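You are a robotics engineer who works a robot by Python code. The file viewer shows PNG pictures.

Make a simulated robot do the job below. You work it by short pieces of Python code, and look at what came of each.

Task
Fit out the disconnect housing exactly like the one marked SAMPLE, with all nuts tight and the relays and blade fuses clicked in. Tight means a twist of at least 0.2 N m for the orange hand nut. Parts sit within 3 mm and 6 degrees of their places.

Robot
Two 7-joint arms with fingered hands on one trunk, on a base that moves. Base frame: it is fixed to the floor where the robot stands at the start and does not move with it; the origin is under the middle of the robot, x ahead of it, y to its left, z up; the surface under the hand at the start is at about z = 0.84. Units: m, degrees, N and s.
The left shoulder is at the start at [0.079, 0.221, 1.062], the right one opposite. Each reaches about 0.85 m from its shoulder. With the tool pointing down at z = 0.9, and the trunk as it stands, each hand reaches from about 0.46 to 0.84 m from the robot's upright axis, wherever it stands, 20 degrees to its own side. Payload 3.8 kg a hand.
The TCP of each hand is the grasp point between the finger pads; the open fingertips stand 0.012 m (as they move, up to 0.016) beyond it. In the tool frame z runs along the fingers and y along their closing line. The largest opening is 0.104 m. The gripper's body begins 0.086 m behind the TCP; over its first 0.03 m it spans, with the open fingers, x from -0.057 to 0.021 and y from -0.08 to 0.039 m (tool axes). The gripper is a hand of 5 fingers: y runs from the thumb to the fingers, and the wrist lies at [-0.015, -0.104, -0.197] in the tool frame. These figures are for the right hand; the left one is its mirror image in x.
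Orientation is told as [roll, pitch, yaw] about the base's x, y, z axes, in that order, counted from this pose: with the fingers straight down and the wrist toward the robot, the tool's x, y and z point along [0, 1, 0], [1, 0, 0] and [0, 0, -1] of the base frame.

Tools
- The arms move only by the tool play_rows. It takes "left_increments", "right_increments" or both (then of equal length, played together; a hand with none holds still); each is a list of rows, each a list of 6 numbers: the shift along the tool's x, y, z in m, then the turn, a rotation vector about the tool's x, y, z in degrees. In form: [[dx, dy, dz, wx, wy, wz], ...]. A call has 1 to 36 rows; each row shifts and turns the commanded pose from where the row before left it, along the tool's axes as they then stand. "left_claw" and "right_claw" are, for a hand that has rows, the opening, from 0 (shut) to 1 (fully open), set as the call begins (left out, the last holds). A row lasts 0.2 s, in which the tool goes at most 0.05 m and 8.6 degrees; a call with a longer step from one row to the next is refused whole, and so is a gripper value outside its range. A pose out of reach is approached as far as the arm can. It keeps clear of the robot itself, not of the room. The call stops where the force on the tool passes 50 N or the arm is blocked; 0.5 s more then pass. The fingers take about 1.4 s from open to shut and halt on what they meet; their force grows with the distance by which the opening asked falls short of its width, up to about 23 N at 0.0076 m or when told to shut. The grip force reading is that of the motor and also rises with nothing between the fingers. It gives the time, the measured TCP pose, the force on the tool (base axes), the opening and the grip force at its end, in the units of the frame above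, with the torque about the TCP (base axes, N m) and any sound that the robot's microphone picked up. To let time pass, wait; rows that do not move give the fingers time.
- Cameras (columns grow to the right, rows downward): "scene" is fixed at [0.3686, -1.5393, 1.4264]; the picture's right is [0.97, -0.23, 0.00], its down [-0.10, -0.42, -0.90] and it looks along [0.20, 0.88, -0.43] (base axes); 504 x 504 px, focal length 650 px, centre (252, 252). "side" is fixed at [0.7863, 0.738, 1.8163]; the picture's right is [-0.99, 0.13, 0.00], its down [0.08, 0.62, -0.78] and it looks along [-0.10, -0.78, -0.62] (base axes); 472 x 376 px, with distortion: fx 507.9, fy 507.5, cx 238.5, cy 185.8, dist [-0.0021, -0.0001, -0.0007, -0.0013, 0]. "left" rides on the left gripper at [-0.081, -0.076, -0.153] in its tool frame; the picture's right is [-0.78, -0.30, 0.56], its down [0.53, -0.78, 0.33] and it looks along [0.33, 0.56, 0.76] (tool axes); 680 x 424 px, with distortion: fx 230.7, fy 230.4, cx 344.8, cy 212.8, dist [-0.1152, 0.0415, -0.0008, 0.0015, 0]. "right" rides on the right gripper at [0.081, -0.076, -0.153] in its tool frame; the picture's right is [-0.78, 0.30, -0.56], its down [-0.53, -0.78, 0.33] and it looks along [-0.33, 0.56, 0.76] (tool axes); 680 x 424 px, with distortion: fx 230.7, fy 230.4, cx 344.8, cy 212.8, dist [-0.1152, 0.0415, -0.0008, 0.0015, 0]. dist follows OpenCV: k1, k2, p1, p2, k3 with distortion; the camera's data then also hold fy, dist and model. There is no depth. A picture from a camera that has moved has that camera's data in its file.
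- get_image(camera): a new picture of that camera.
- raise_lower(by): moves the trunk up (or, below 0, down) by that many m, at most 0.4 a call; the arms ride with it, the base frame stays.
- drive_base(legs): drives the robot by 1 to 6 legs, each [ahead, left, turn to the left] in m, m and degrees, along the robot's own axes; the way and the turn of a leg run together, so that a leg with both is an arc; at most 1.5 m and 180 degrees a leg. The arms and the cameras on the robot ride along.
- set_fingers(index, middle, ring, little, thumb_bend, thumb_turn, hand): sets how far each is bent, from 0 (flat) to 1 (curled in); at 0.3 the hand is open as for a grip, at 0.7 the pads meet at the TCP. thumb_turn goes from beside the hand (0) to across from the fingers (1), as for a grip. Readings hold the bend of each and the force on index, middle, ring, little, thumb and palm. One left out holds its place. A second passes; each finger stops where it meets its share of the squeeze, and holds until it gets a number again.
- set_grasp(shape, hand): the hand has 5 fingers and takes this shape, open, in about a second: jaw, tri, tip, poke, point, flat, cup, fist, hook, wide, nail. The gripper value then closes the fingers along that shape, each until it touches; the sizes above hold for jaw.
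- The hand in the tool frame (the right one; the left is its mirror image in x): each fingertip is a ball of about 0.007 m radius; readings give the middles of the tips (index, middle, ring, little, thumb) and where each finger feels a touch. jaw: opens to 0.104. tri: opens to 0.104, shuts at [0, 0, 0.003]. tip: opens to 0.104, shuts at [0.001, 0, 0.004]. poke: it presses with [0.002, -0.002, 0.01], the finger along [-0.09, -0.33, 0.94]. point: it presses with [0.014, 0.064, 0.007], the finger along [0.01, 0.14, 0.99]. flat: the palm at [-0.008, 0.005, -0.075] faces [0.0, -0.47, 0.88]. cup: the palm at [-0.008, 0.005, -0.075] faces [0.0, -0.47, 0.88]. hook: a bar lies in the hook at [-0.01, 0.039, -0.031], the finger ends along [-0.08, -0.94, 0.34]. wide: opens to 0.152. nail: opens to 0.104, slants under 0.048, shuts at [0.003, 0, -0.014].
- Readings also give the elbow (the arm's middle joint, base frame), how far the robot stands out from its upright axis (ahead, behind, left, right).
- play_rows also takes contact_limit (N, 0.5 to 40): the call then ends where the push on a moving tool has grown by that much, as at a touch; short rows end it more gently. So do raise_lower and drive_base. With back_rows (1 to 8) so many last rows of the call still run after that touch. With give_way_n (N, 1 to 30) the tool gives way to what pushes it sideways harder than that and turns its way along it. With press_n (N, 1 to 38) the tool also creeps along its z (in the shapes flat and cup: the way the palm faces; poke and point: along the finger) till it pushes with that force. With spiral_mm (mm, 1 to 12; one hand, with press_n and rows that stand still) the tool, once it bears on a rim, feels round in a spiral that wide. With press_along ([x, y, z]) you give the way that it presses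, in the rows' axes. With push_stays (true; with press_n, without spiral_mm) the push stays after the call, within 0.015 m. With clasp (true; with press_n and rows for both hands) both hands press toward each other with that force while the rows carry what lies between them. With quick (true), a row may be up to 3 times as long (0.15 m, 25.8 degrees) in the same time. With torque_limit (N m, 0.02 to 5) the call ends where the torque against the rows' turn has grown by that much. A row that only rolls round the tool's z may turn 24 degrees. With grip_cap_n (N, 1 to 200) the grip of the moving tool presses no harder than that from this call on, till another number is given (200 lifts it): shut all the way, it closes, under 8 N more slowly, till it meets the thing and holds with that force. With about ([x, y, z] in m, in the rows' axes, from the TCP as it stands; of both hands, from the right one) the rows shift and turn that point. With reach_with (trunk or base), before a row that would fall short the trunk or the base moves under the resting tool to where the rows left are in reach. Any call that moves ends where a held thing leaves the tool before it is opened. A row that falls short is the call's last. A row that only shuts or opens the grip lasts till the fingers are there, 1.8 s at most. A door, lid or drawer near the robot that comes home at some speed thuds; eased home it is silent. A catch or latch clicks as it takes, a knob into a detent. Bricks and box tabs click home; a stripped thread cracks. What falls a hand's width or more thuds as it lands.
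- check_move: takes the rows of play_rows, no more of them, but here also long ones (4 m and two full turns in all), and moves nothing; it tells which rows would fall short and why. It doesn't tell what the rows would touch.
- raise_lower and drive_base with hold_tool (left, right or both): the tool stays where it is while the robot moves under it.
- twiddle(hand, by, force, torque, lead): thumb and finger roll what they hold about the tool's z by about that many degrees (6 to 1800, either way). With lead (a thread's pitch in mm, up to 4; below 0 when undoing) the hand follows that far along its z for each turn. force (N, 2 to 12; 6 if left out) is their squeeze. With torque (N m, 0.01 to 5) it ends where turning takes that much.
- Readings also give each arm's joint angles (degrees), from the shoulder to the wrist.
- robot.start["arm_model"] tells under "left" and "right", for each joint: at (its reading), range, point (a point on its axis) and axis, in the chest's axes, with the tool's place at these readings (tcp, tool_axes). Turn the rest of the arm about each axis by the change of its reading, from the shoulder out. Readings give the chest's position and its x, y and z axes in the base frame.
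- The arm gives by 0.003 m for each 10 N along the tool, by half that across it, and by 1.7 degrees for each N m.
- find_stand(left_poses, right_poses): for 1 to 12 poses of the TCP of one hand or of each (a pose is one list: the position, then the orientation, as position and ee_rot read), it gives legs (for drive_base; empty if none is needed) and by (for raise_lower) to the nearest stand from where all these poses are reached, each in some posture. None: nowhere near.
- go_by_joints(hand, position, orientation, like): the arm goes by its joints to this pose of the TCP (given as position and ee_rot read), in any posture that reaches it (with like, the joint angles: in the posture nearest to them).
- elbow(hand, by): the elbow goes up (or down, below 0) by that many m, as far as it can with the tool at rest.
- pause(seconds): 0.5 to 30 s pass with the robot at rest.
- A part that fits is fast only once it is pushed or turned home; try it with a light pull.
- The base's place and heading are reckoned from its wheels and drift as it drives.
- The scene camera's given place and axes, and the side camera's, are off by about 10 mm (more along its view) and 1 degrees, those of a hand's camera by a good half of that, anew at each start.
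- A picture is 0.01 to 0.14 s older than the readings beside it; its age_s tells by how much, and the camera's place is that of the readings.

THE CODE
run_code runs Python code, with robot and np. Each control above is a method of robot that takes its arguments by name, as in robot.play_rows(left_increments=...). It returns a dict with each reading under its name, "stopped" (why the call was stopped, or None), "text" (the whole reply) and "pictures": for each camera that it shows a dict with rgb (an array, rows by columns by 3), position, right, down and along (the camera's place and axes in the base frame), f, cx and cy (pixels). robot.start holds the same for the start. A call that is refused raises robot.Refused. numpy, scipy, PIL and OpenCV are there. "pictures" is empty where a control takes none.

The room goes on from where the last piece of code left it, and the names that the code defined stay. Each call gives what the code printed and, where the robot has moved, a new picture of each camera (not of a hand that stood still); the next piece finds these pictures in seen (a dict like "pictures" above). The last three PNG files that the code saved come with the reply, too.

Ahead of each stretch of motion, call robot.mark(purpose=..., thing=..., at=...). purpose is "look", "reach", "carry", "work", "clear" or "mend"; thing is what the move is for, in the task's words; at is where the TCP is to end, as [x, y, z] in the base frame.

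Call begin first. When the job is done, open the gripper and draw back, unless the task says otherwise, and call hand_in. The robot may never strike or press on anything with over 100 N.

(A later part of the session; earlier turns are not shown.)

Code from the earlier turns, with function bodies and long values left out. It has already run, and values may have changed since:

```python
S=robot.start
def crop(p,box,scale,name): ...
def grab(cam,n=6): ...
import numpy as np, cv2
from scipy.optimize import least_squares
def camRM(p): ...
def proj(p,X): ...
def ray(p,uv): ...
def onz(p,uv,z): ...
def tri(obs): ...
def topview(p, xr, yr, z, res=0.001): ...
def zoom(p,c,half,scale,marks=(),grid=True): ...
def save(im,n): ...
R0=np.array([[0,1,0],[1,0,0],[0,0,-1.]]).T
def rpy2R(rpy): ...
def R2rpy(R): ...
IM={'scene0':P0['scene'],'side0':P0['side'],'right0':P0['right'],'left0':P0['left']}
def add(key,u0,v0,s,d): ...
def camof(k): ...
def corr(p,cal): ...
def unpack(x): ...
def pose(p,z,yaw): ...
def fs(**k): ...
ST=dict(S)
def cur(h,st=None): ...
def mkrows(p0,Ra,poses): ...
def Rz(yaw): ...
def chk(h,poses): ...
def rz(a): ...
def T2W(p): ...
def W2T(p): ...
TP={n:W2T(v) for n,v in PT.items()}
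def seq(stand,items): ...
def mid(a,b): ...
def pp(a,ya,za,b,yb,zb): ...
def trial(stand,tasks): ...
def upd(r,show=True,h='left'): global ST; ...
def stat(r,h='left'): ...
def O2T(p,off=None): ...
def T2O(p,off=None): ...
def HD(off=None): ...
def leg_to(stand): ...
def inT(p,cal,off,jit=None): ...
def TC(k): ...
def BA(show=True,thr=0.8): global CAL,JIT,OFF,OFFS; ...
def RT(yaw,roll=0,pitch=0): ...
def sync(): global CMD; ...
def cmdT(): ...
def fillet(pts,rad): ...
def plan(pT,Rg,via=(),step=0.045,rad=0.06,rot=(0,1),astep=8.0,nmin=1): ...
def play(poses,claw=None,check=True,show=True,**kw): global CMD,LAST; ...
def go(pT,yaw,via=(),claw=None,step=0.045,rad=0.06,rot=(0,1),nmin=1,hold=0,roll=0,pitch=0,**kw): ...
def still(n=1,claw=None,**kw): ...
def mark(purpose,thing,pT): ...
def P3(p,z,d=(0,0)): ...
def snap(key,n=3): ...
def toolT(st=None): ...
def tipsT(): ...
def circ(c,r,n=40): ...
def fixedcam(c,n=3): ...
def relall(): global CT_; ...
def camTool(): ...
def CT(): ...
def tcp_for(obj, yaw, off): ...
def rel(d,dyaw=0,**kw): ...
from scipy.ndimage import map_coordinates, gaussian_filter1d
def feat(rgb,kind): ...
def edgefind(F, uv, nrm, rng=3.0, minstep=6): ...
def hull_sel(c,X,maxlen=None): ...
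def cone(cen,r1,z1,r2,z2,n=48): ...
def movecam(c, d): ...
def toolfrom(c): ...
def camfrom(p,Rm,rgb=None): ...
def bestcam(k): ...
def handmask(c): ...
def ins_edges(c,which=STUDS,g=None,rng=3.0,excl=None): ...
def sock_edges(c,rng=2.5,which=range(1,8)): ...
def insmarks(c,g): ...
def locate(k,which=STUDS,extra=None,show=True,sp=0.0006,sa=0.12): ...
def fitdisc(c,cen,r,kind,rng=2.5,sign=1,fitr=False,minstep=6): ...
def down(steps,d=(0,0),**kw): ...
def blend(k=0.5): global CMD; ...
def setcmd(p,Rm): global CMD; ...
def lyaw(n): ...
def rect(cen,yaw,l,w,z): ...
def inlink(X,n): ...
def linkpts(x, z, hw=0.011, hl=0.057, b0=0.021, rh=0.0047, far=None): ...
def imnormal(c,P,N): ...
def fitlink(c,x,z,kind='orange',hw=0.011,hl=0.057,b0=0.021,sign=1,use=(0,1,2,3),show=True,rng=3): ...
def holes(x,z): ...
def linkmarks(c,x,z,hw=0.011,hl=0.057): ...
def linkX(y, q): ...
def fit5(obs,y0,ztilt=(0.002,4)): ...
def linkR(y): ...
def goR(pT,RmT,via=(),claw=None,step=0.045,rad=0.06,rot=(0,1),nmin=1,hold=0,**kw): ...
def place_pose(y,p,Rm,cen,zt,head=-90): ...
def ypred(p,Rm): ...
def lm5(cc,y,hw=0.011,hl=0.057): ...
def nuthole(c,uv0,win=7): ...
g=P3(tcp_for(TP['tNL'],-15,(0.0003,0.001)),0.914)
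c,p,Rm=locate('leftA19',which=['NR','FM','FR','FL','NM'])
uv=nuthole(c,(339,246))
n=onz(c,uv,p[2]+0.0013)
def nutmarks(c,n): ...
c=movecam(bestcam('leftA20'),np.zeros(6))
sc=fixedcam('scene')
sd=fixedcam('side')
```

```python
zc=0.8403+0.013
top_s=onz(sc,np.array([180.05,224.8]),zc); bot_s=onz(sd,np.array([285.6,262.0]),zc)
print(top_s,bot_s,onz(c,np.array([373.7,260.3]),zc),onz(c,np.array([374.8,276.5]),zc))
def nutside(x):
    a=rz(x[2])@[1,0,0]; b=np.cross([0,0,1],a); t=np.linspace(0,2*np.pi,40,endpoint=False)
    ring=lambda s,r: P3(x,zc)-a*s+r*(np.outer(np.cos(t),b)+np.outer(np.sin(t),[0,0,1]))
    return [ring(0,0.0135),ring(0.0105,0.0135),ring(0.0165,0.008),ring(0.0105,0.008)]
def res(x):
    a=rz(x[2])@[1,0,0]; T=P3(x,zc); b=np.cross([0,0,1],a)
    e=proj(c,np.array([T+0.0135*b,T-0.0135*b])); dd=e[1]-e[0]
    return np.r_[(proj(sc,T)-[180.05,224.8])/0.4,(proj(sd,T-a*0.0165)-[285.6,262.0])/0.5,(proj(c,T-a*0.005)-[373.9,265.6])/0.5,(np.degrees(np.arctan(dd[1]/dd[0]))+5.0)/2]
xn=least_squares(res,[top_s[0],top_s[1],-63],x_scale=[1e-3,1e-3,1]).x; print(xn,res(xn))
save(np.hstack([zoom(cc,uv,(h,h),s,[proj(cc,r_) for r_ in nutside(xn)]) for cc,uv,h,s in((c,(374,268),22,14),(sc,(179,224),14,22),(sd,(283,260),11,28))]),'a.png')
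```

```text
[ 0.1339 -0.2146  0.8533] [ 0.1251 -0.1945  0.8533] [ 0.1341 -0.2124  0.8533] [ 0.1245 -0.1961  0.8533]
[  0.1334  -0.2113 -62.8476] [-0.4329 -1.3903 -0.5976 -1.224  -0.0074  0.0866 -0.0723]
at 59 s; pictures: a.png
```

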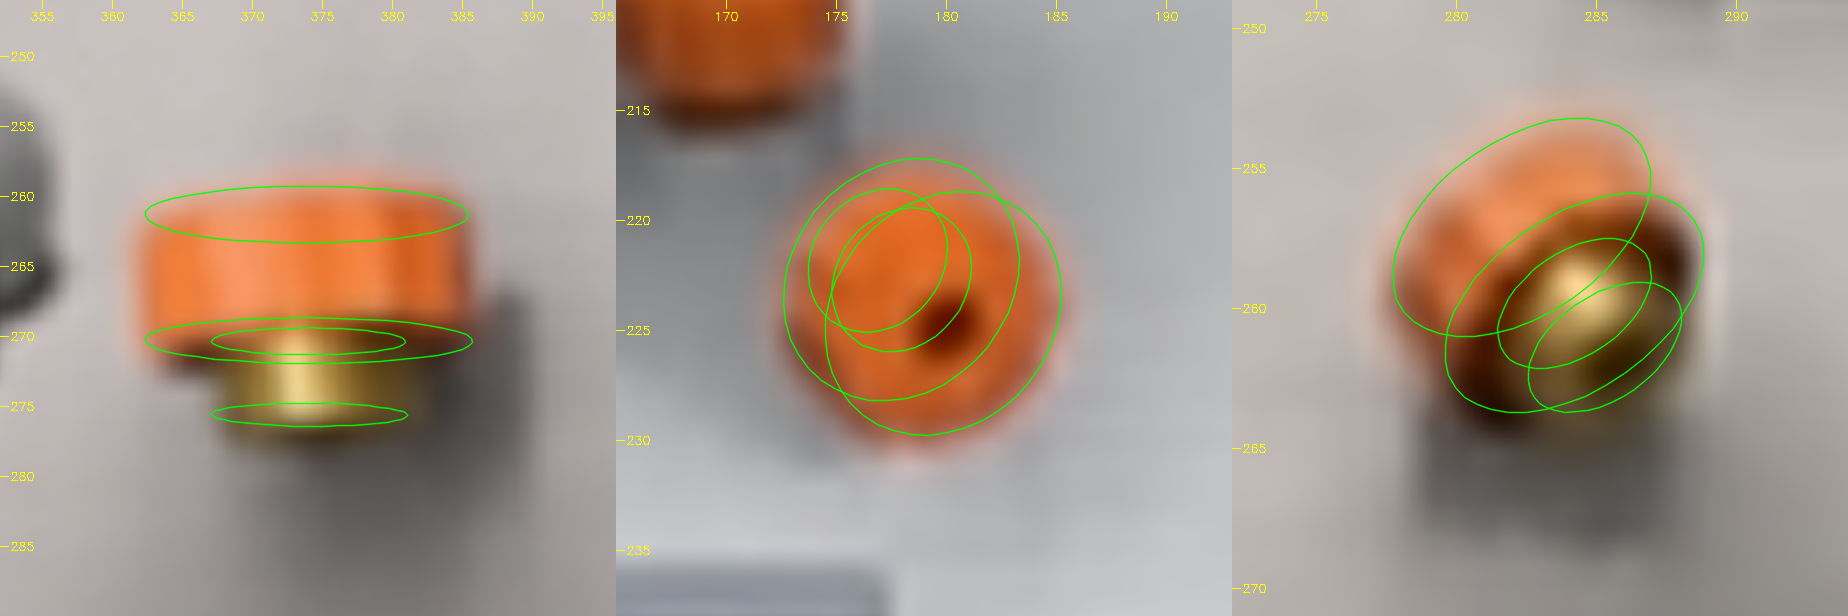

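```python
T=np.array([0.1338,-0.2122,0]); ya=-65.0; a=rz(ya)@[1,0,0]
p,Rm=toolfrom(c); setcmd(p,Rm)
g=P3(T-a*0.0125,0.8690)
mark('mend','hand nut',P3(T-a*0.046,0.869))
r=go(g,ya,via=[P3(g,0.90)],claw=0.39,step=0.016,rad=0.03,rot=(0,0.75),hold=1); print(ST['left_fingertips'])
c=snap('leftA21'); c=bestcam('leftA21'); tips=tipsT(); print((tips[[0,4]]-P3(T,0.8403))@rz(ya))
save(zoom(c,(345,252),(44,44),8,[proj(c,r_) for r_ in nutside([T[0],T[1],ya])]),'a.png')
```

```text
t 60.3 stop: None | T [ 0.1289 -0.2007  0.8682] rpy [ -0.3   0.3 -64.8] F [-0.   0.2 -0.9] M [ 0.    0.   -0.01] w 0.0401 g 0.0 ff [0.0, 0.1, 0.0, 0.0, 0.0, 0.0]
    {"left joints allow a turn about the tool's z of": [160.0, -180.0]}
    meas-cmd mm [ 0.4  0.2 -0.8] deg [0.21 0.37 0.16] elbow z 1.0656 q [96, 98, -81, 116, 110, -58, -32]
[[0.0008, 0.0268, 0.004], [0.0076, -0.0044, -0.0467], [0.025, -0.007, -0.0563], [0.0351, -0.0083, -0.0622], [-0.0001, -0.0278, 0.003]]
[[ 0.0143  0.0013  0.0238]
 [-0.0403  0.0002  0.025 ]]
at 60 s; pictures: scene, left, side, a.png
```

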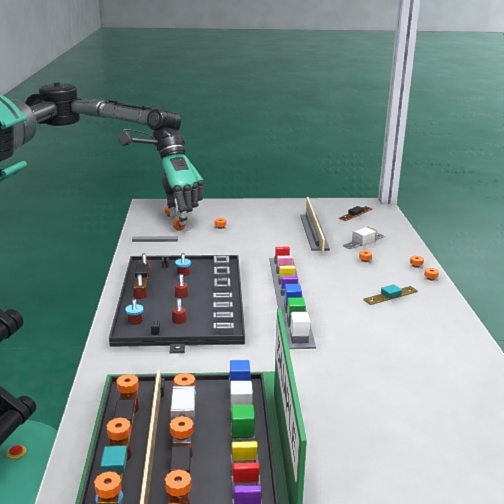

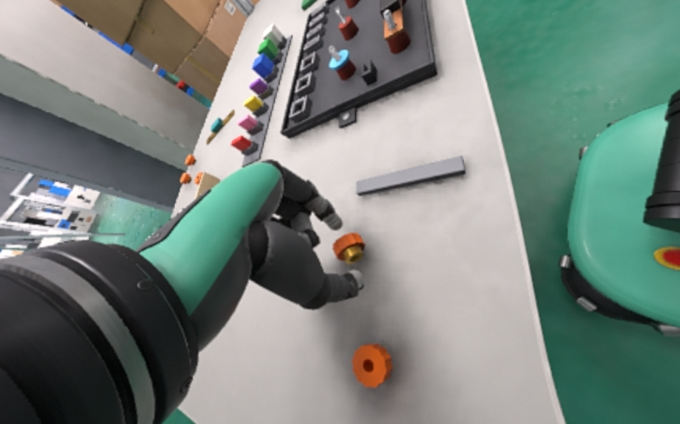

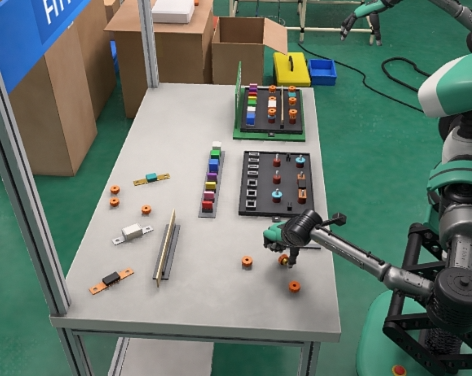

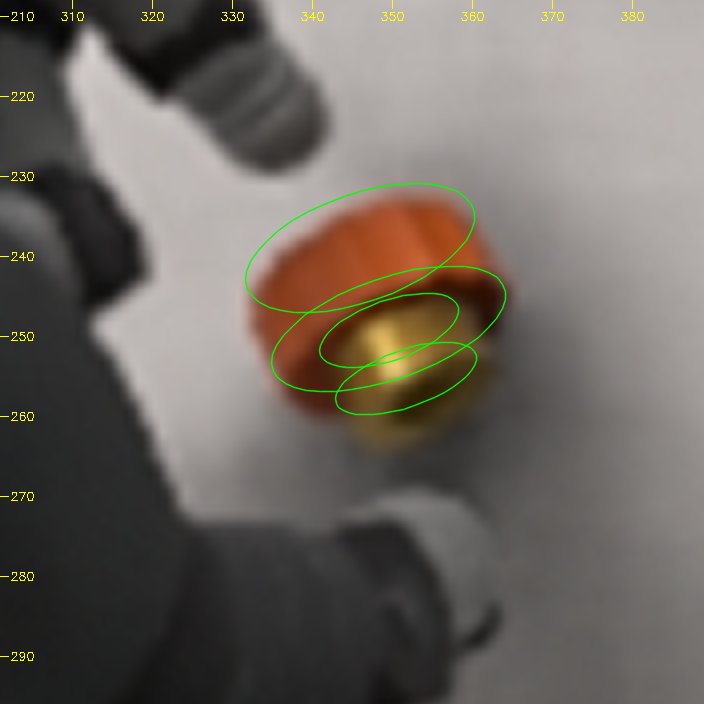

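```python
p,Rm=toolfrom(c); setcmd(p,Rm)
b=rz(ya)@[0,1,0]; a2=rz(-68)@[1,0,0]
ps=[]
for s,dz in [(4,1.0),(7,1.3),(9.5,1.3),(12,1.3),(14.5,1.3),(17,1.3),(20,1.3),(23,1.3),(26,1.3),(28,1.3),(30,1.3),(32,1.4),(34,1.6),(36,2.2),(37,4)]:
    ps.append((T2O(p-b*0.0017-a2*s*0.001+[0,0,dz*0.001]),CMD[1]))
r=play(ps,contact_limit=4)
c=snap('leftA22'); c=bestcam('leftA22'); sc=fixedcam('scene')
save(np.hstack([zoom(c,(348,240),(44,44),7),zoom(sc,(177,218),(22,22),14)]),'a.png')
```

```text
t 63.6 stop: None | T [ 0.1146 -0.1686  0.8715] rpy [ -0.3   0.2 -64.7] F [ 0.   0.4 -0.3] M [-0.    0.01  0.02] w 0.0403 g 0.1 ff [0.0, 0.0, 0.1, 0.0, 0.0, 0.0]
    {"left joints allow a turn about the tool's z of": [150.0, -180.0]}
    meas-cmd mm [ 1.1 -1.2 -0.5] deg [-0.09  0.05  0.16] elbow z 1.0616 q [100, 104, -85, 117, 113, -60, -37]
at 64 s; pictures: scene, left, side, a.png
```

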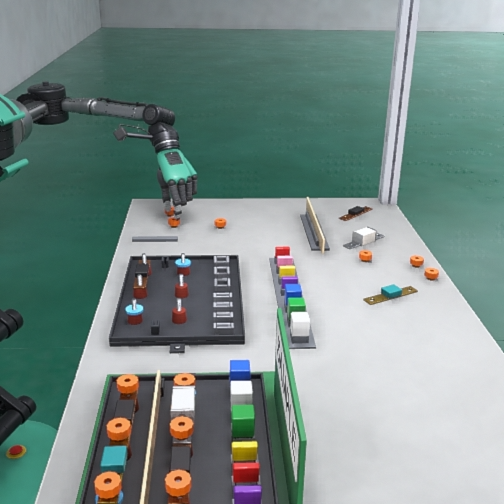

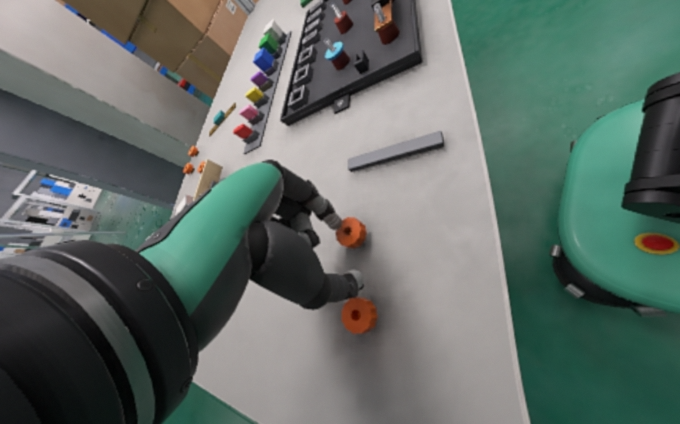

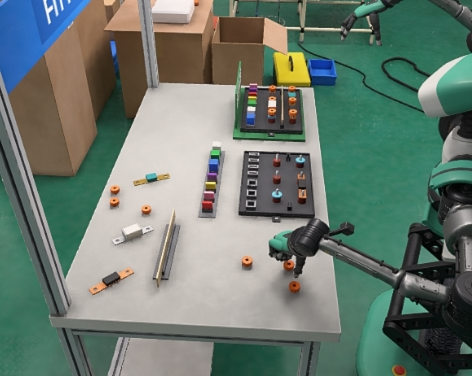

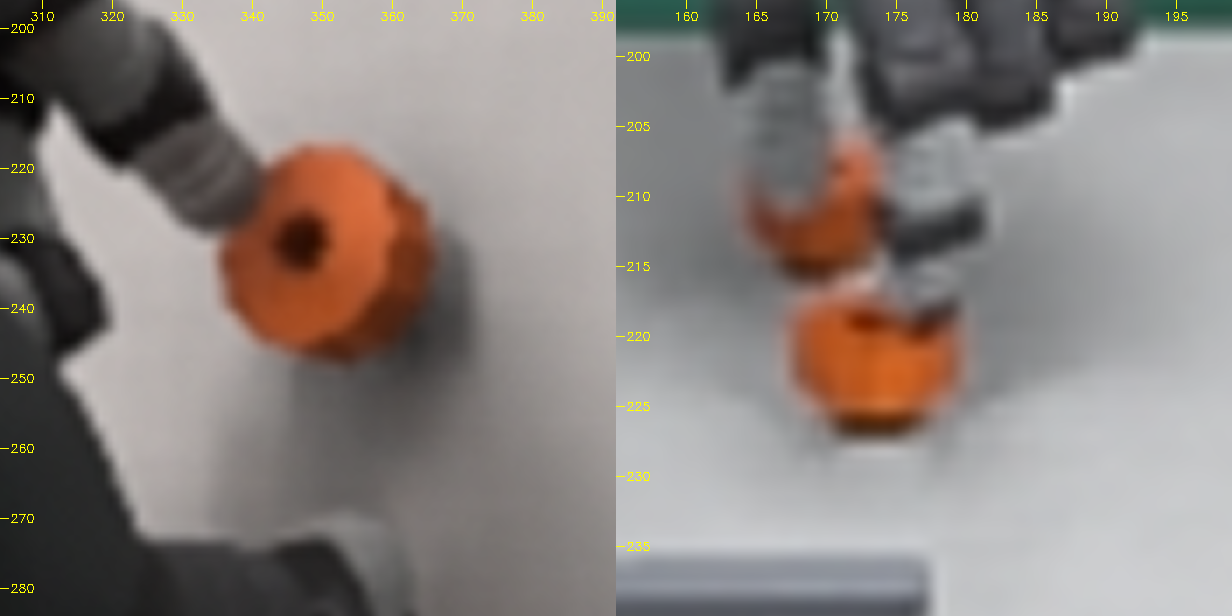

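```python
p,Rm=toolfrom(c); setcmd(p,Rm)
uv=nuthole(c,(347,230.5)); n=onz(c,uv,0.857); print(uv,n,tri([(c,uv),(sc,np.array([173.2,218.9]))]))
uv2=nuthole(c,proj(c,TP['n2'])); print('n2',onz(c,uv2,0.857))
ya=-50
g=P3(tcp_for(n,ya,(0.0,0.0)),0.8555)
mark('mend','hand nut',g)
r=go(P3(g,0.885),ya,via=[P3(p,0.882)],step=0.012,rad=0.01,show=False)
r=upd(robot.set_grasp(shape='tri',hand='left'))
r=go(g,ya,via=[P3(g,0.872)],claw=0.42,step=0.006,rad=0.004,hold=1); print(ST['left_fingertips'])
c=snap('leftA23'); uv=nuthole(c,(339,247)); print(uv,onz(CT(),uv,cmdT()[0][2]-0.857))
```

```text
[347.0823 230.6215] [ 0.1192 -0.1878  0.857 ] (array([ 0.1184, -0.1875,  0.8579]), array([ 0.2572, -0.0513,  0.5608, -0.3685]))
n2 [ 0.1062 -0.117   0.857 ]
t 66.1 stop: None | T [ 0.1197 -0.1865  0.8852] rpy [ -0.2  -0.3 -50. ] F [-0.1  0.2  0.1] M [-0.01 -0.   -0.01] w 0.0965 g 0.1 ff [0.0, 0.1, 0.1, 0.1, 0.0, 0.0]
t 68.2 stop: None | T [ 0.1177 -0.1858  0.8557] rpy [ -0.2  -0.3 -50. ] F [ 0.6  0.  -0.7] M [ 0.01 -0.02  0.01] w 0.0442 g 0.1 ff [0.0, 0.0, 0.1, 0.0, 0.0, 0.0]
    {"left joints allow a turn about the tool's z of": [170.0, -110.0]}
    meas-cmd mm [-1.5  2.1  0.2] deg [-0.36  0.02 -0.05] elbow z 1.0678 q [96, 105, -84, 124, 99, -51, -14]
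[[-0.0086, 0.0287, 0.0039], [0.0089, 0.0294, 0.0023], [0.0247, -0.0071, -0.0551], [0.0351, -0.0083, -0.0622], [-0.0001, -0.0296, 0.003]]
[339.5148 245.8678] [-0.0005  0.0011 -0.0015]
at 68 s; pictures: scene, left, side
```

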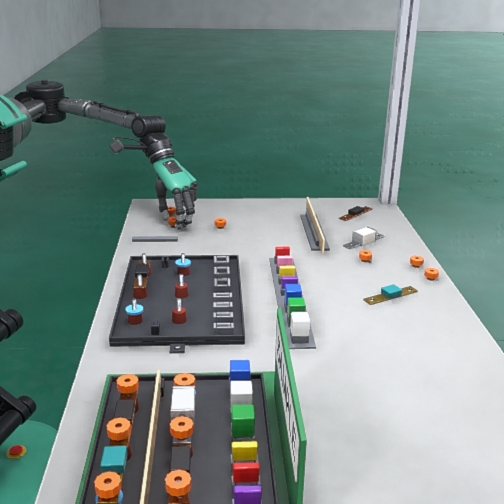

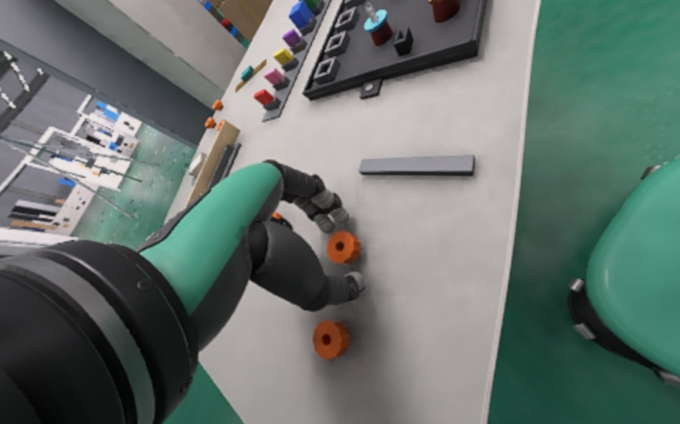

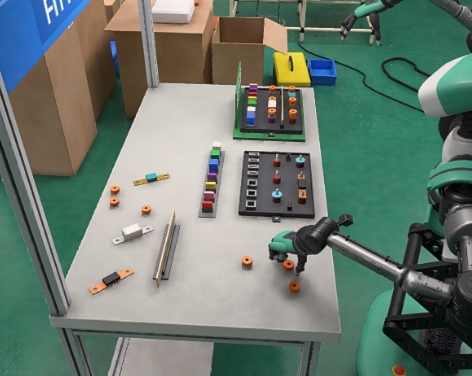

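```python
r=still(5,claw=0.0,grip_cap_n=8); print(ST['left_fingertips'])
c=snap('leftA24'); uv=nuthole(c,(339,247)); no=onz(CT(),uv,-0.0018); print(uv,no)
assert ST['left_width']>0.012
p=cmdT()[0]; yN=0
g=P3(tcp_for(TP['tNL'],yN,no),0.915)
mark('carry','hand nut',P3(g,0.905))
r=go(g,yN,via=[P3(p,0.925),[0.13,-0.33,0.935],P3(g,0.935)],rad=0.04,step=0.035,rot=(0.3,0.92),hold=1)
c=snap('leftA25'); c,p,Rm=locate('leftA25',which=['NR','FM','FR','FL'])
uv=nuthole(c,(339,246)); n=onz(c,uv,p[2]+0.0018); print(uv,n)
def nutmarks(c,n): return [proj(c,circ(n,0.0135)),proj(c,circ(n-[0,0,0.0105],0.0135)),proj(c,circ(n-[0,0,0.017],0.008))]
sc=fixedcam('scene')
save(np.hstack([zoom(c,(352,250),(36,28),12,nutmarks(c,n)+[uv,proj(c,circ(P3(TP['tNL'],0.8723),0.0047))]),zoom(sc,(143,248),(18,21),16,nutmarks(sc,n)+[proj(sc,n)]),zoom(sc,(143,248),(14,21),16)]),'a.png')
```

```text
t 70.5 stop: None | T [ 0.1179 -0.186   0.8562] rpy [ -0.2  -0.3 -50. ] F [-0.  -0.5  0.2] M [-0.02  0.01  0.01] w 0.0182 g 6.4 ff [4.3, 1.7, 0.0, 0.0, 5.9, 0.0]
    {'left_mean force': [-0.15, -0.21, 0.29], 'left_touch': [[-0.0066, 0.0102, 0.0036], [0.0059, 0.0116, 0.0027], None, None, [0.0001, -0.014, 0.0034]], 'right_mean force': [0.01, 0.18, -0.1], "left joints allow a turn about the tool's z of": [170.0, -110.0]}
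    meas-cmd mm [-1.4  1.8  0.7] deg [-0.36  0.02 -0.05] elbow z 1.0678 q [96, 105, -84, 124, 99, -51, -14]
[[-0.0094, 0.0145, 0.0048], [0.0091, 0.0158, 0.0035], [0.0246, -0.007, -0.0629], [0.0364, -0.0076, -0.0685], [0.0003, -0.0191, 0.0028]]
[339.7003 248.2476] [-0.0001 -0.001  -0.0018]
t 72.1 stop: stopped in row 6 (left hand): the held thing left the tool; the commanded pose is now the measured one | T [ 0.1202 -0.2444  0.9305] rpy [  0.1   0.  -46.2] F [0.6 0.7 0. ] M [-0.02 -0.   -0.02] w 0.0025 g 0.0 ff [0.0, 0.1, 0.0, 0.0, 0.1, 0.0]
    {"left joints allow a turn about the tool's z of": [180.0, -160.0], 'stopped in row 6 (left hand)': 'the held thing left the tool; the commanded pose is now the measured one'}
    meas-cmd mm [ 44.2 203.5  15.5] deg [  0.09  -0.06 -46.24] elbow z 1.072 q [97, 94, -70, 126, 94, -63, 6]
locate leftA25 d mm [-0.4  -0.13 -0.22] deg [ 0.07  0.02 -0.09] tool [ 0.1204 -0.2456  0.9299] [  0.11   0.18 -46.39] [('FM', 35), ('FR', 30), ('FL', 18)] med 0.17
[337.7208 245.9145] [ 0.1223 -0.2463  0.9317]
at 72 s; pictures: scene, left, side, a.png
```

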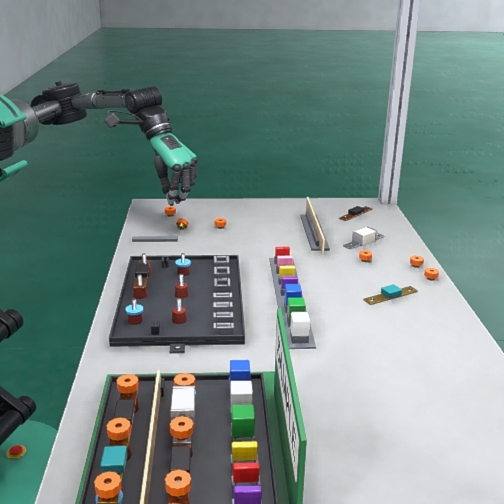

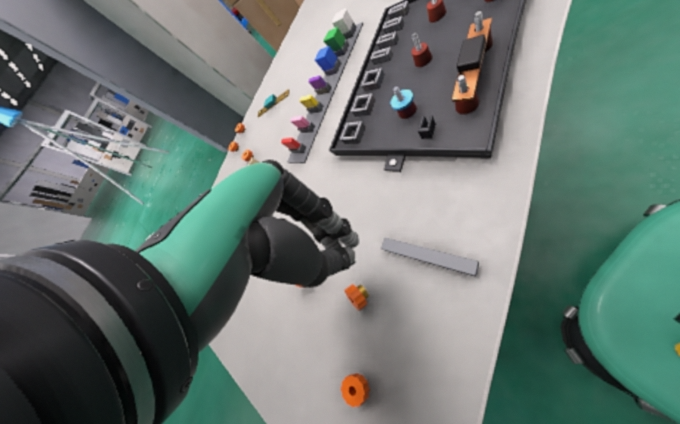

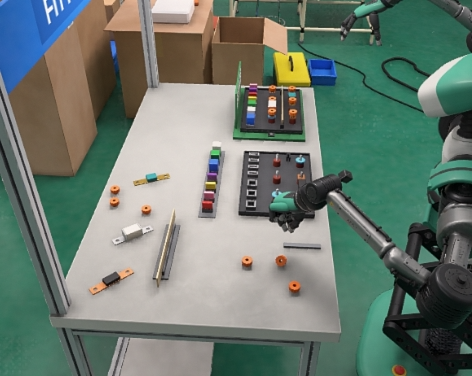

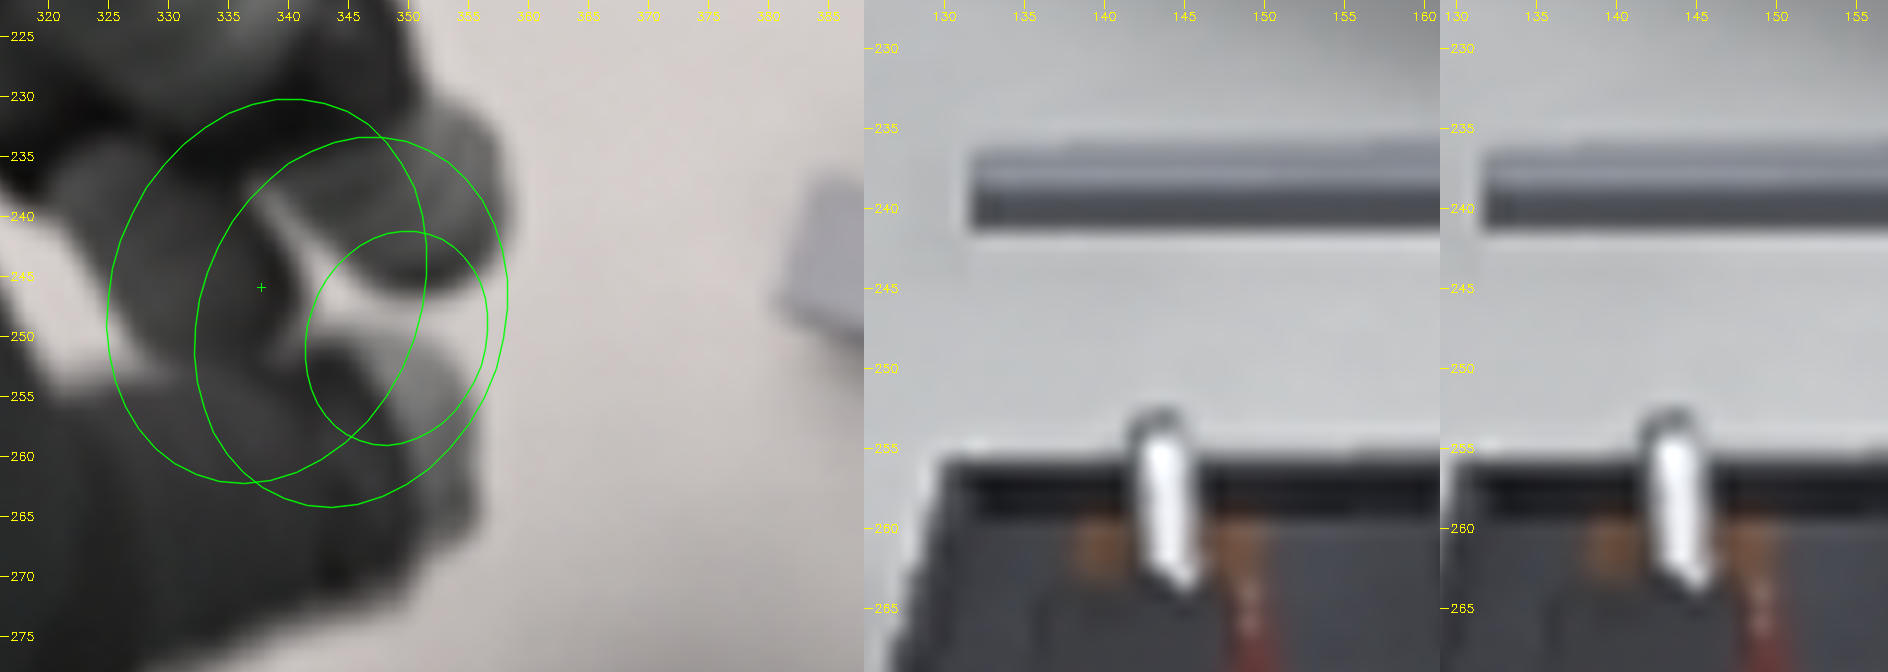

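```python
sc=fixedcam('scene'); sd=fixedcam('side')
save(np.hstack([zoom(c,(356,296),(22,22),14),zoom(sc,(182,223),(14,14),22),zoom(sd,(281,260),(11,11),28)]),'a.png')
print(onz(c,np.array([356,296.]),0.853))
print([(k,v) for k,v in LAST.items() if k not in S and k!='pictures'])
print(ST['left_fingertips'],ST['left_bend'])
```

```text
[ 0.1365 -0.2016  0.853 ]
[("left joints allow a turn about the tool's z of", [180.0, -160.0]), ('stopped in row 6 (left hand)', 'the held thing left the tool; the commanded pose is now the measured one')]
[[-0.009, 0.0065, 0.0056], [0.0093, 0.0083, 0.0039], [0.0253, -0.0066, -0.0556], [0.0367, -0.0087, -0.0613], [0.0004, -0.0105, 0.003]] [0.69, 0.69, 0.95, 0.96, 0.67, 1.0]
at 72 s; pictures: a.png
```

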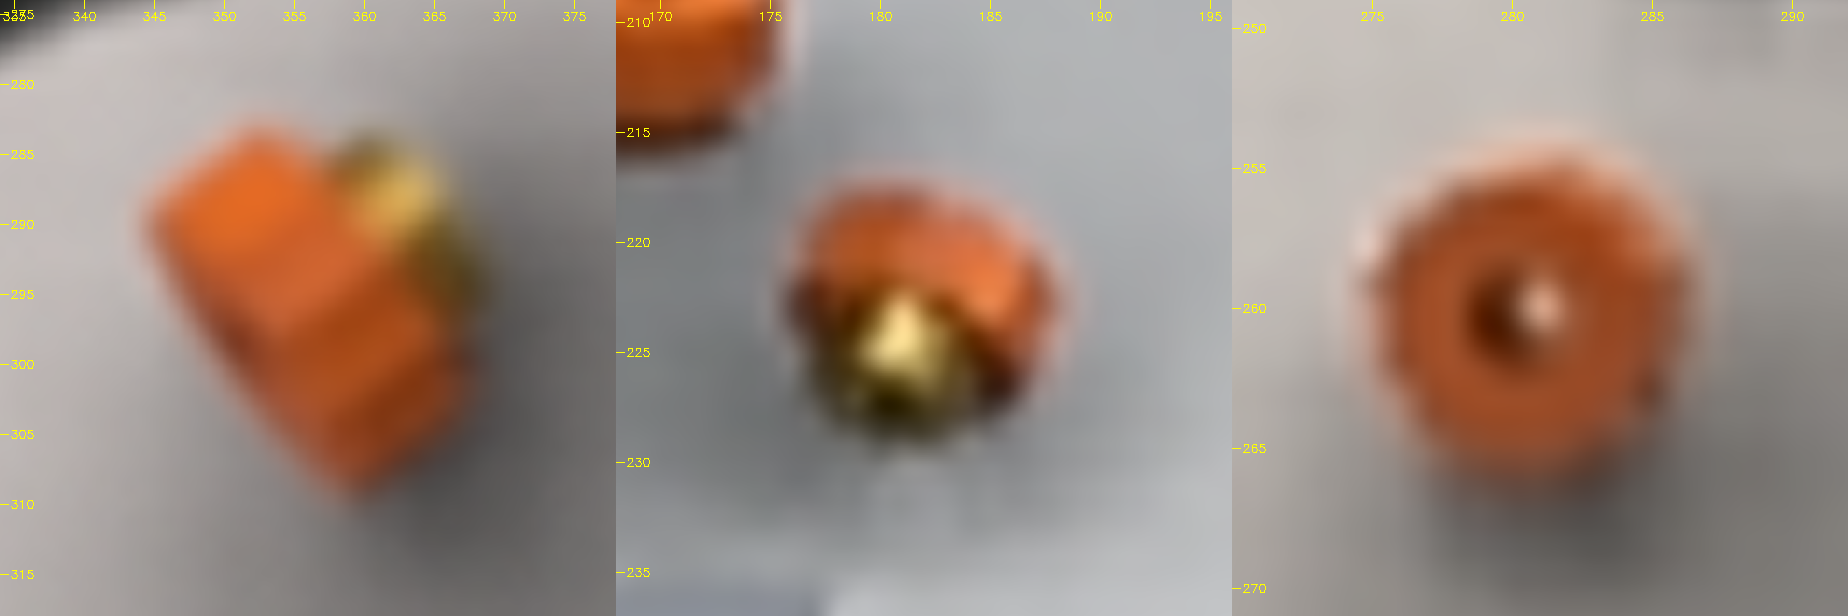

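```python
def nutrings(x):
    a=rz(x[3])@np.array([np.cos(np.radians(x[4])),0,np.sin(np.radians(x[4]))]); b=np.cross([0,0,1],a); b/=np.linalg.norm(b); e=np.cross(a,b); t=np.linspace(0,2*np.pi,40,endpoint=False)
    ring=lambda s,r: x[:3]-a*s+r*(np.outer(np.cos(t),b)+np.outer(np.sin(t),e))
    return [ring(0,0.014),ring(0.011,0.014),ring(0.0175,0.008)],a
def res(x):
    R_,a=nutrings(x)
    return np.r_[(proj(sd,x[:3])-[280.3,260.3])/0.4,(proj(c,x[:3])-[351.7,299.5])/0.5,(proj(c,x[:3]-a*0.0175)-[364.6,290.8])/0.7,(proj(sc,x[:3]-a*0.0175)-[180.8,227.0])/0.8,(R_[1][:,2].min()-0.8403)/0.0005,(R_[2][:,2].min()-0.8403)/0.0005]
xn=least_squares(res,[0.137,-0.197,0.857,75,40],x_scale=[1e-3,1e-3,1e-3,1,1]).x; print(xn,res(xn))
R_,a=nutrings(xn); print('collar edge',R_[2][R_[2][:,2].argmin()],'highest',R_[0][:,2].max())
save(np.hstack([zoom(cc,uv,(h,h),s,[proj(cc,r_) for r_ in R_]) for cc,uv,h,s in((c,(356,296),22,14),(sc,(182,223),14,22),(sd,(281,260),11,28))]),'a.png')
```

```text
[ 0.1378 -0.1969  0.8577 67.7593 40.8233] [ 1.1399 -1.0185 -0.4611 -0.1519 -1.0472  0.2053 -1.2846 -0.3382 -0.7988 -0.2165]
collar edge [ 0.1348 -0.2044  0.8402] highest 0.8682800532027513
at 72 s; pictures: a.png
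```

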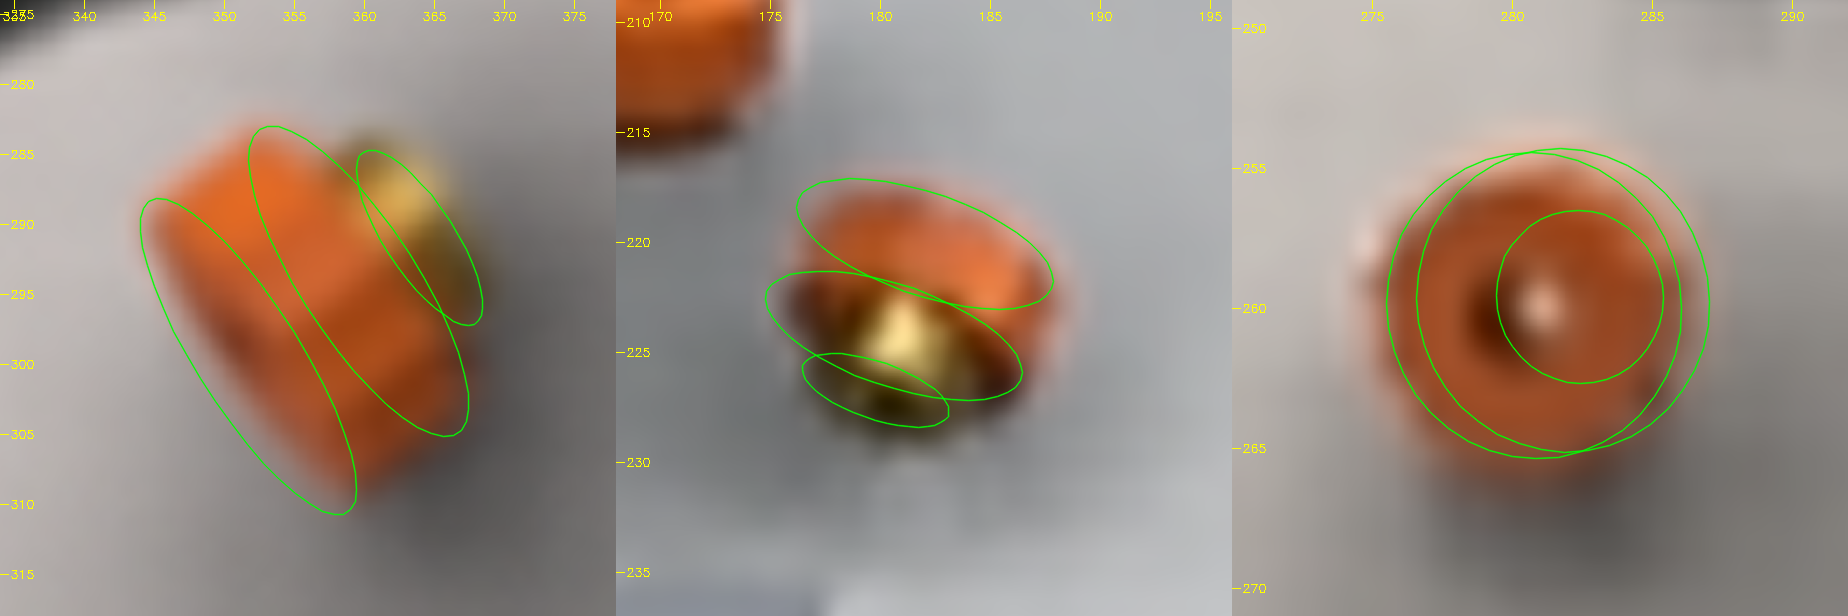

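```python
setcmd(p,Rm)
E=np.array([0.135,-0.2045,0]); dv=rz(-111)@[1,0,0]; ya=-92
def tcp_th(s,z): return P3(tcp_for(E+dv*s,ya,(0.0,-0.0335)),z)
zt=0.8403+0.0258+0.003
mark('mend','hand nut',tcp_th(0.004,zt))
ps=plan(tcp_th(-0.018,zt),RT(ya),via=[tcp_th(-0.022,0.90)],step=0.016,rad=0.03,rot=(0,0.75))
r=play(ps+[ps[-1]],claw=0.5); print(ST['left_fingertips'])
c=snap('leftA26'); c=bestcam('leftA26'); p,Rm=toolfrom(c); setcmd(p,Rm)
print((tipsT()[4]-P3(E,0.8403))@rz(-111))
save(zoom(c,(355,272),(44,44),8,[proj(c,r_) for r_ in R_]),'b.png')
ps=[(T2O(tcp_th(s*0.001,zt+dz*0.001)),CMD[1]) for s,dz in [(-14,0),(-11,0),(-8.5,0),(-6,0),(-4,0),(-2,0),(0,0.3),(2,0.8),(4,1.8),(5,5)]]
r=play(ps,contact_limit=4)
c=snap('leftA27'); c=bestcam('leftA27'); sc=fixedcam('scene')
save(np.hstack([zoom(c,(355,262),(44,44),7),zoom(sc,(180,222),(22,22),14)]),'a.png')
```

```text
t 74.7 stop: None | T [ 0.1414 -0.2204  0.8703] rpy [  0.1  -0.1 -92. ] F [ 0.4 -0.5 -0.6] M [ 0.01 -0.01  0.03] w 0.0515 g 0.1 ff [0.1, 0.1, 0.1, 0.0, 0.0, 0.0]
    {"left joints allow a turn about the tool's z of": [130.0, -200.0]}
    meas-cmd mm [1.1 0.8 1.2] deg [-0.12 -0.08 -0.04] elbow z 1.0544 q [90, 86, -74, 103, 121, -72, -60]
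[[-0.0101, 0.0335, 0.0033], [0.0085, 0.0334, 0.0038], [0.0248, -0.0072, -0.0555], [0.0367, -0.0087, -0.0613], [-0.0001, -0.0339, 0.0033]]
[-0.0195  0.0006  0.0266]
t 77.1 stop: None | T [ 0.1322 -0.2427  0.875 ] rpy [  0.2  -0.1 -92. ] F [-0.5 -0.3  0.2] M [ 0.01 -0.02 -0.02] w 0.0516 g 0.0 ff [0.1, 0.0, 0.1, 0.0, 0.0, 0.0]
    {"left joints allow a turn about the tool's z of": [130.0, -200.0]}
    meas-cmd mm [ 0.1 -0.1  0.9] deg [ 0.   -0.05  0.01] elbow z 1.0529 q [90, 85, -73, 106, 119, -70, -56]
at 77 s; pictures: scene, left, side, b.png, a.png
```

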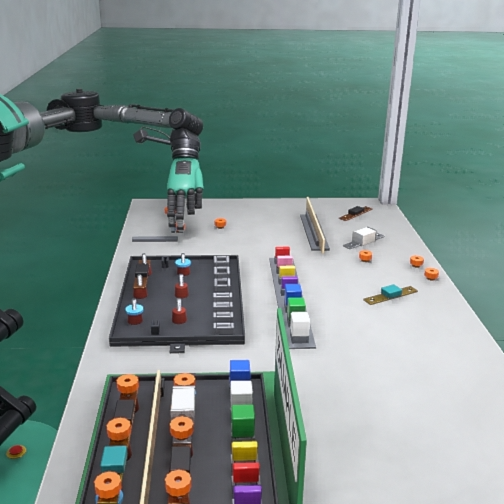

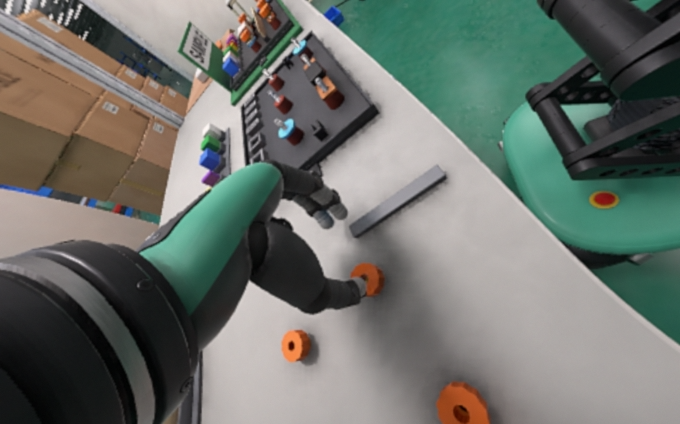

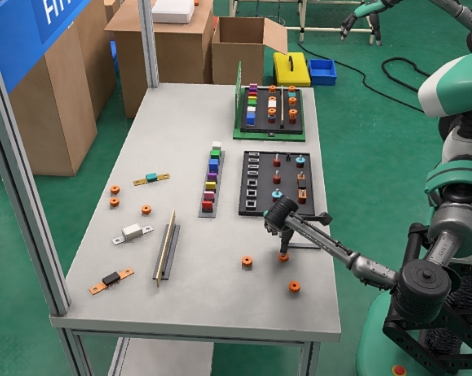

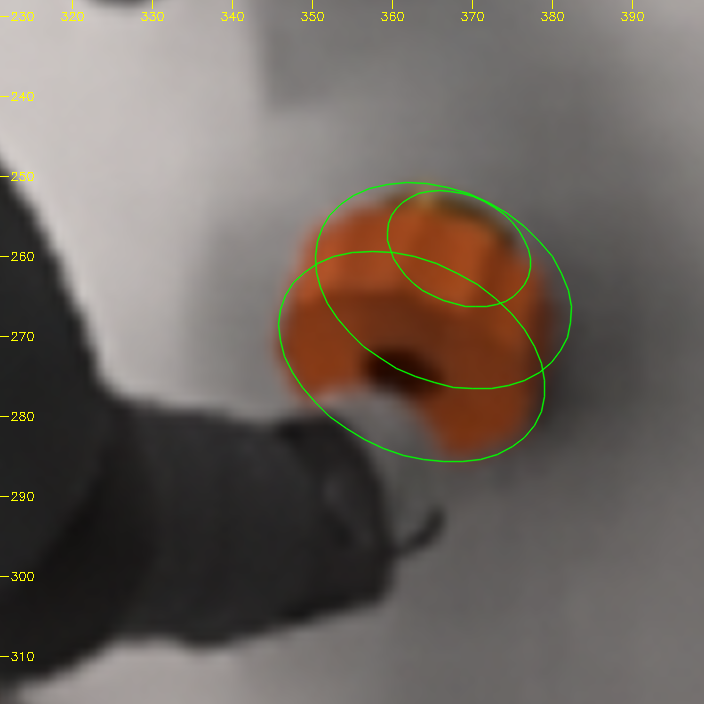

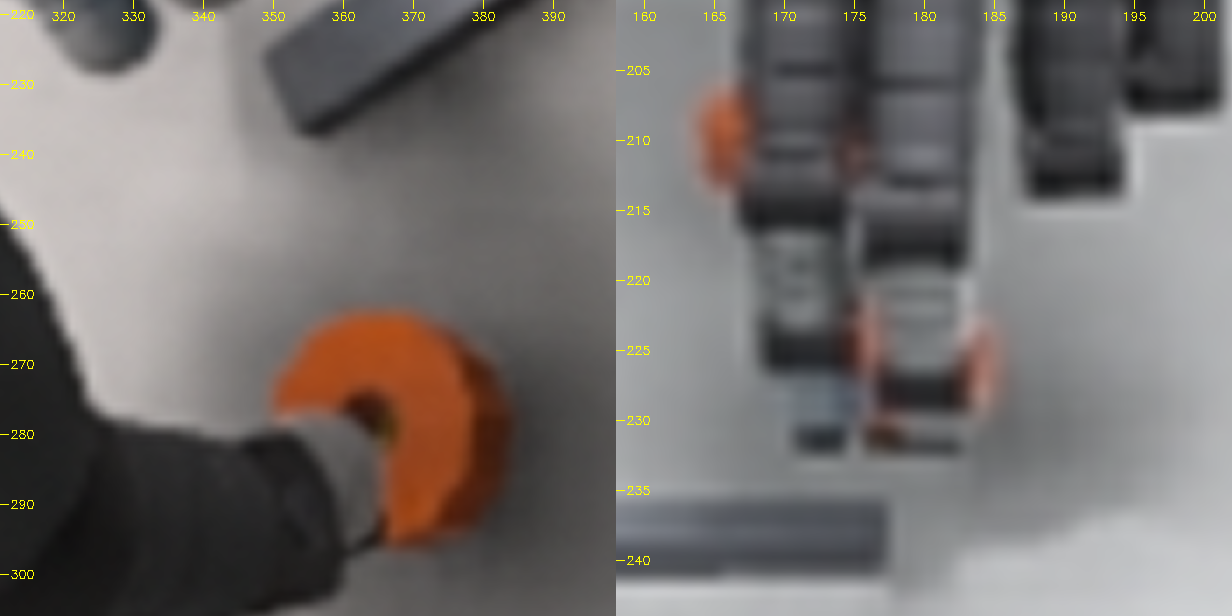

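```python
p,Rm=toolfrom(c); setcmd(p,Rm)
n=onz(c,np.array([363.5,278.8]),0.857); print(n)
ya=-70
g=P3(tcp_for(n,ya,(0.0,-0.0005)),0.8548)
mark('mend','hand nut',g)
r=go(g,ya,via=[P3(g,0.876)],claw=0.42,step=0.008,rad=0.008,rot=(0,0.65),hold=1)
c=snap('leftA28'); uv=nuthole(c,(339,247)); no=onz(CT(),uv,-0.002); print(uv,no)
if abs(no[0])>0.001:
    dd=rz(ya)@R0@np.array([no[0],no[1]+0.0005,0]); r=rel(dd,show=False)
r=still(5,claw=0.0,grip_cap_n=5); print(ST['left_fingertips'])
c=snap('leftA29'); uv=nuthole(c,(339,247)); print(uv)
r=down([-1,-2,-2,0,0,0]); print(ST['left_fingertips'])
c=snap('leftA30'); uv=nuthole(c,(339,247)); print(uv)
save(np.hstack([zoom(dict(rgb=np.clip(255*(IM[k]['rgb']/255.)**0.7,0,255).astype(np.uint8)),(343,248),(26,28),10) for k in('leftA28','leftA29','leftA30')]),'a.png')
```

```text
[ 0.1317 -0.216   0.857 ]
t 79.1 stop: None | T [ 0.1311 -0.2176  0.8555] rpy [  0.    0.  -70.1] F [ 0.4 -0.5  0.2] M [-0.02  0.03 -0.02] w 0.0438 g 0.1 ff [0.0, 0.0, 0.0, 0.0, 0.1, 0.1]
    {"left joints allow a turn about the tool's z of": [150.0, -180.0]}
    meas-cmd mm [-0.8 -1.1  0.7] deg [-0.   -0.   -0.14] elbow z 1.0638 q [86, 95, -74, 115, 112, -56, -37]
[338.6553 247.526 ] [ 0.0005 -0.     -0.002 ]
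t 81.4 stop: None | T [ 0.1312 -0.2177  0.8553] rpy [  0.    0.  -70.1] F [-0.1 -0.3 -0.3] M [0.02 0.   0.03] w 0.019 g 4.3 ff [1.7, 2.3, 0.0, 0.0, 3.7, 0.0]
    {'left_mean force': [0.09, -0.13, 0.07], 'left_touch': [[-0.0053, 0.0113, 0.0041], [0.006, 0.0095, 0.0042], None, None, [-0.0012, -0.0148, 0.0027]], 'right_mean force': [-0.04, -0.05, 0.02], "left joints allow a turn about the tool's z of": [150.0, -180.0]}
    meas-cmd mm [-0.7 -1.2  0.5] deg [-0.   -0.   -0.14] elbow z 1.0638 q [86, 95, -74, 115, 112, -56, -37]
[[-0.0093, 0.0152, 0.0037], [0.0075, 0.0147, 0.0037], [0.0248, -0.0059, -0.0619], [0.0359, -0.0073, -0.0667], [-0.0002, -0.02, 0.0029]]
[339.0084 248.7695]
t 82.8 stop: None | T [ 0.1321 -0.2159  0.8608] rpy [  0.    0.  -70.1] F [ 1. -0.  0.] M [ 0.02 -0.01  0.  ] w 0.0167 g 5.0 ff [2.1, 2.6, 0.0, 0.0, 4.4, 0.0]
    {'left_mean force': [-0.06, -0.08, -0.15], 'left_touch': [[-0.0046, 0.0096, 0.0039], [0.0054, 0.0098, 0.0041], None, None, [-0.0011, -0.0156, 0.0028]], 'right_mean force': [-0.27, 0.34, 0.02], "left joints allow a turn about the tool's z of": [150.0, -180.0]}
    meas-cmd mm [0.2 0.6 1. ] deg [-0.   -0.   -0.14] elbow z 1.0638 q [87, 94, -74, 114, 112, -57, -37]
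[[-0.0091, 0.0141, 0.0035], [0.0075, 0.0147, 0.0037], [0.0248, -0.0059, -0.0631], [0.0369, -0.0077, -0.0676], [-0.0002, -0.02, 0.0029]]
[339.3033 249.3126]
at 83 s; pictures: scene, left, side, a.png
```

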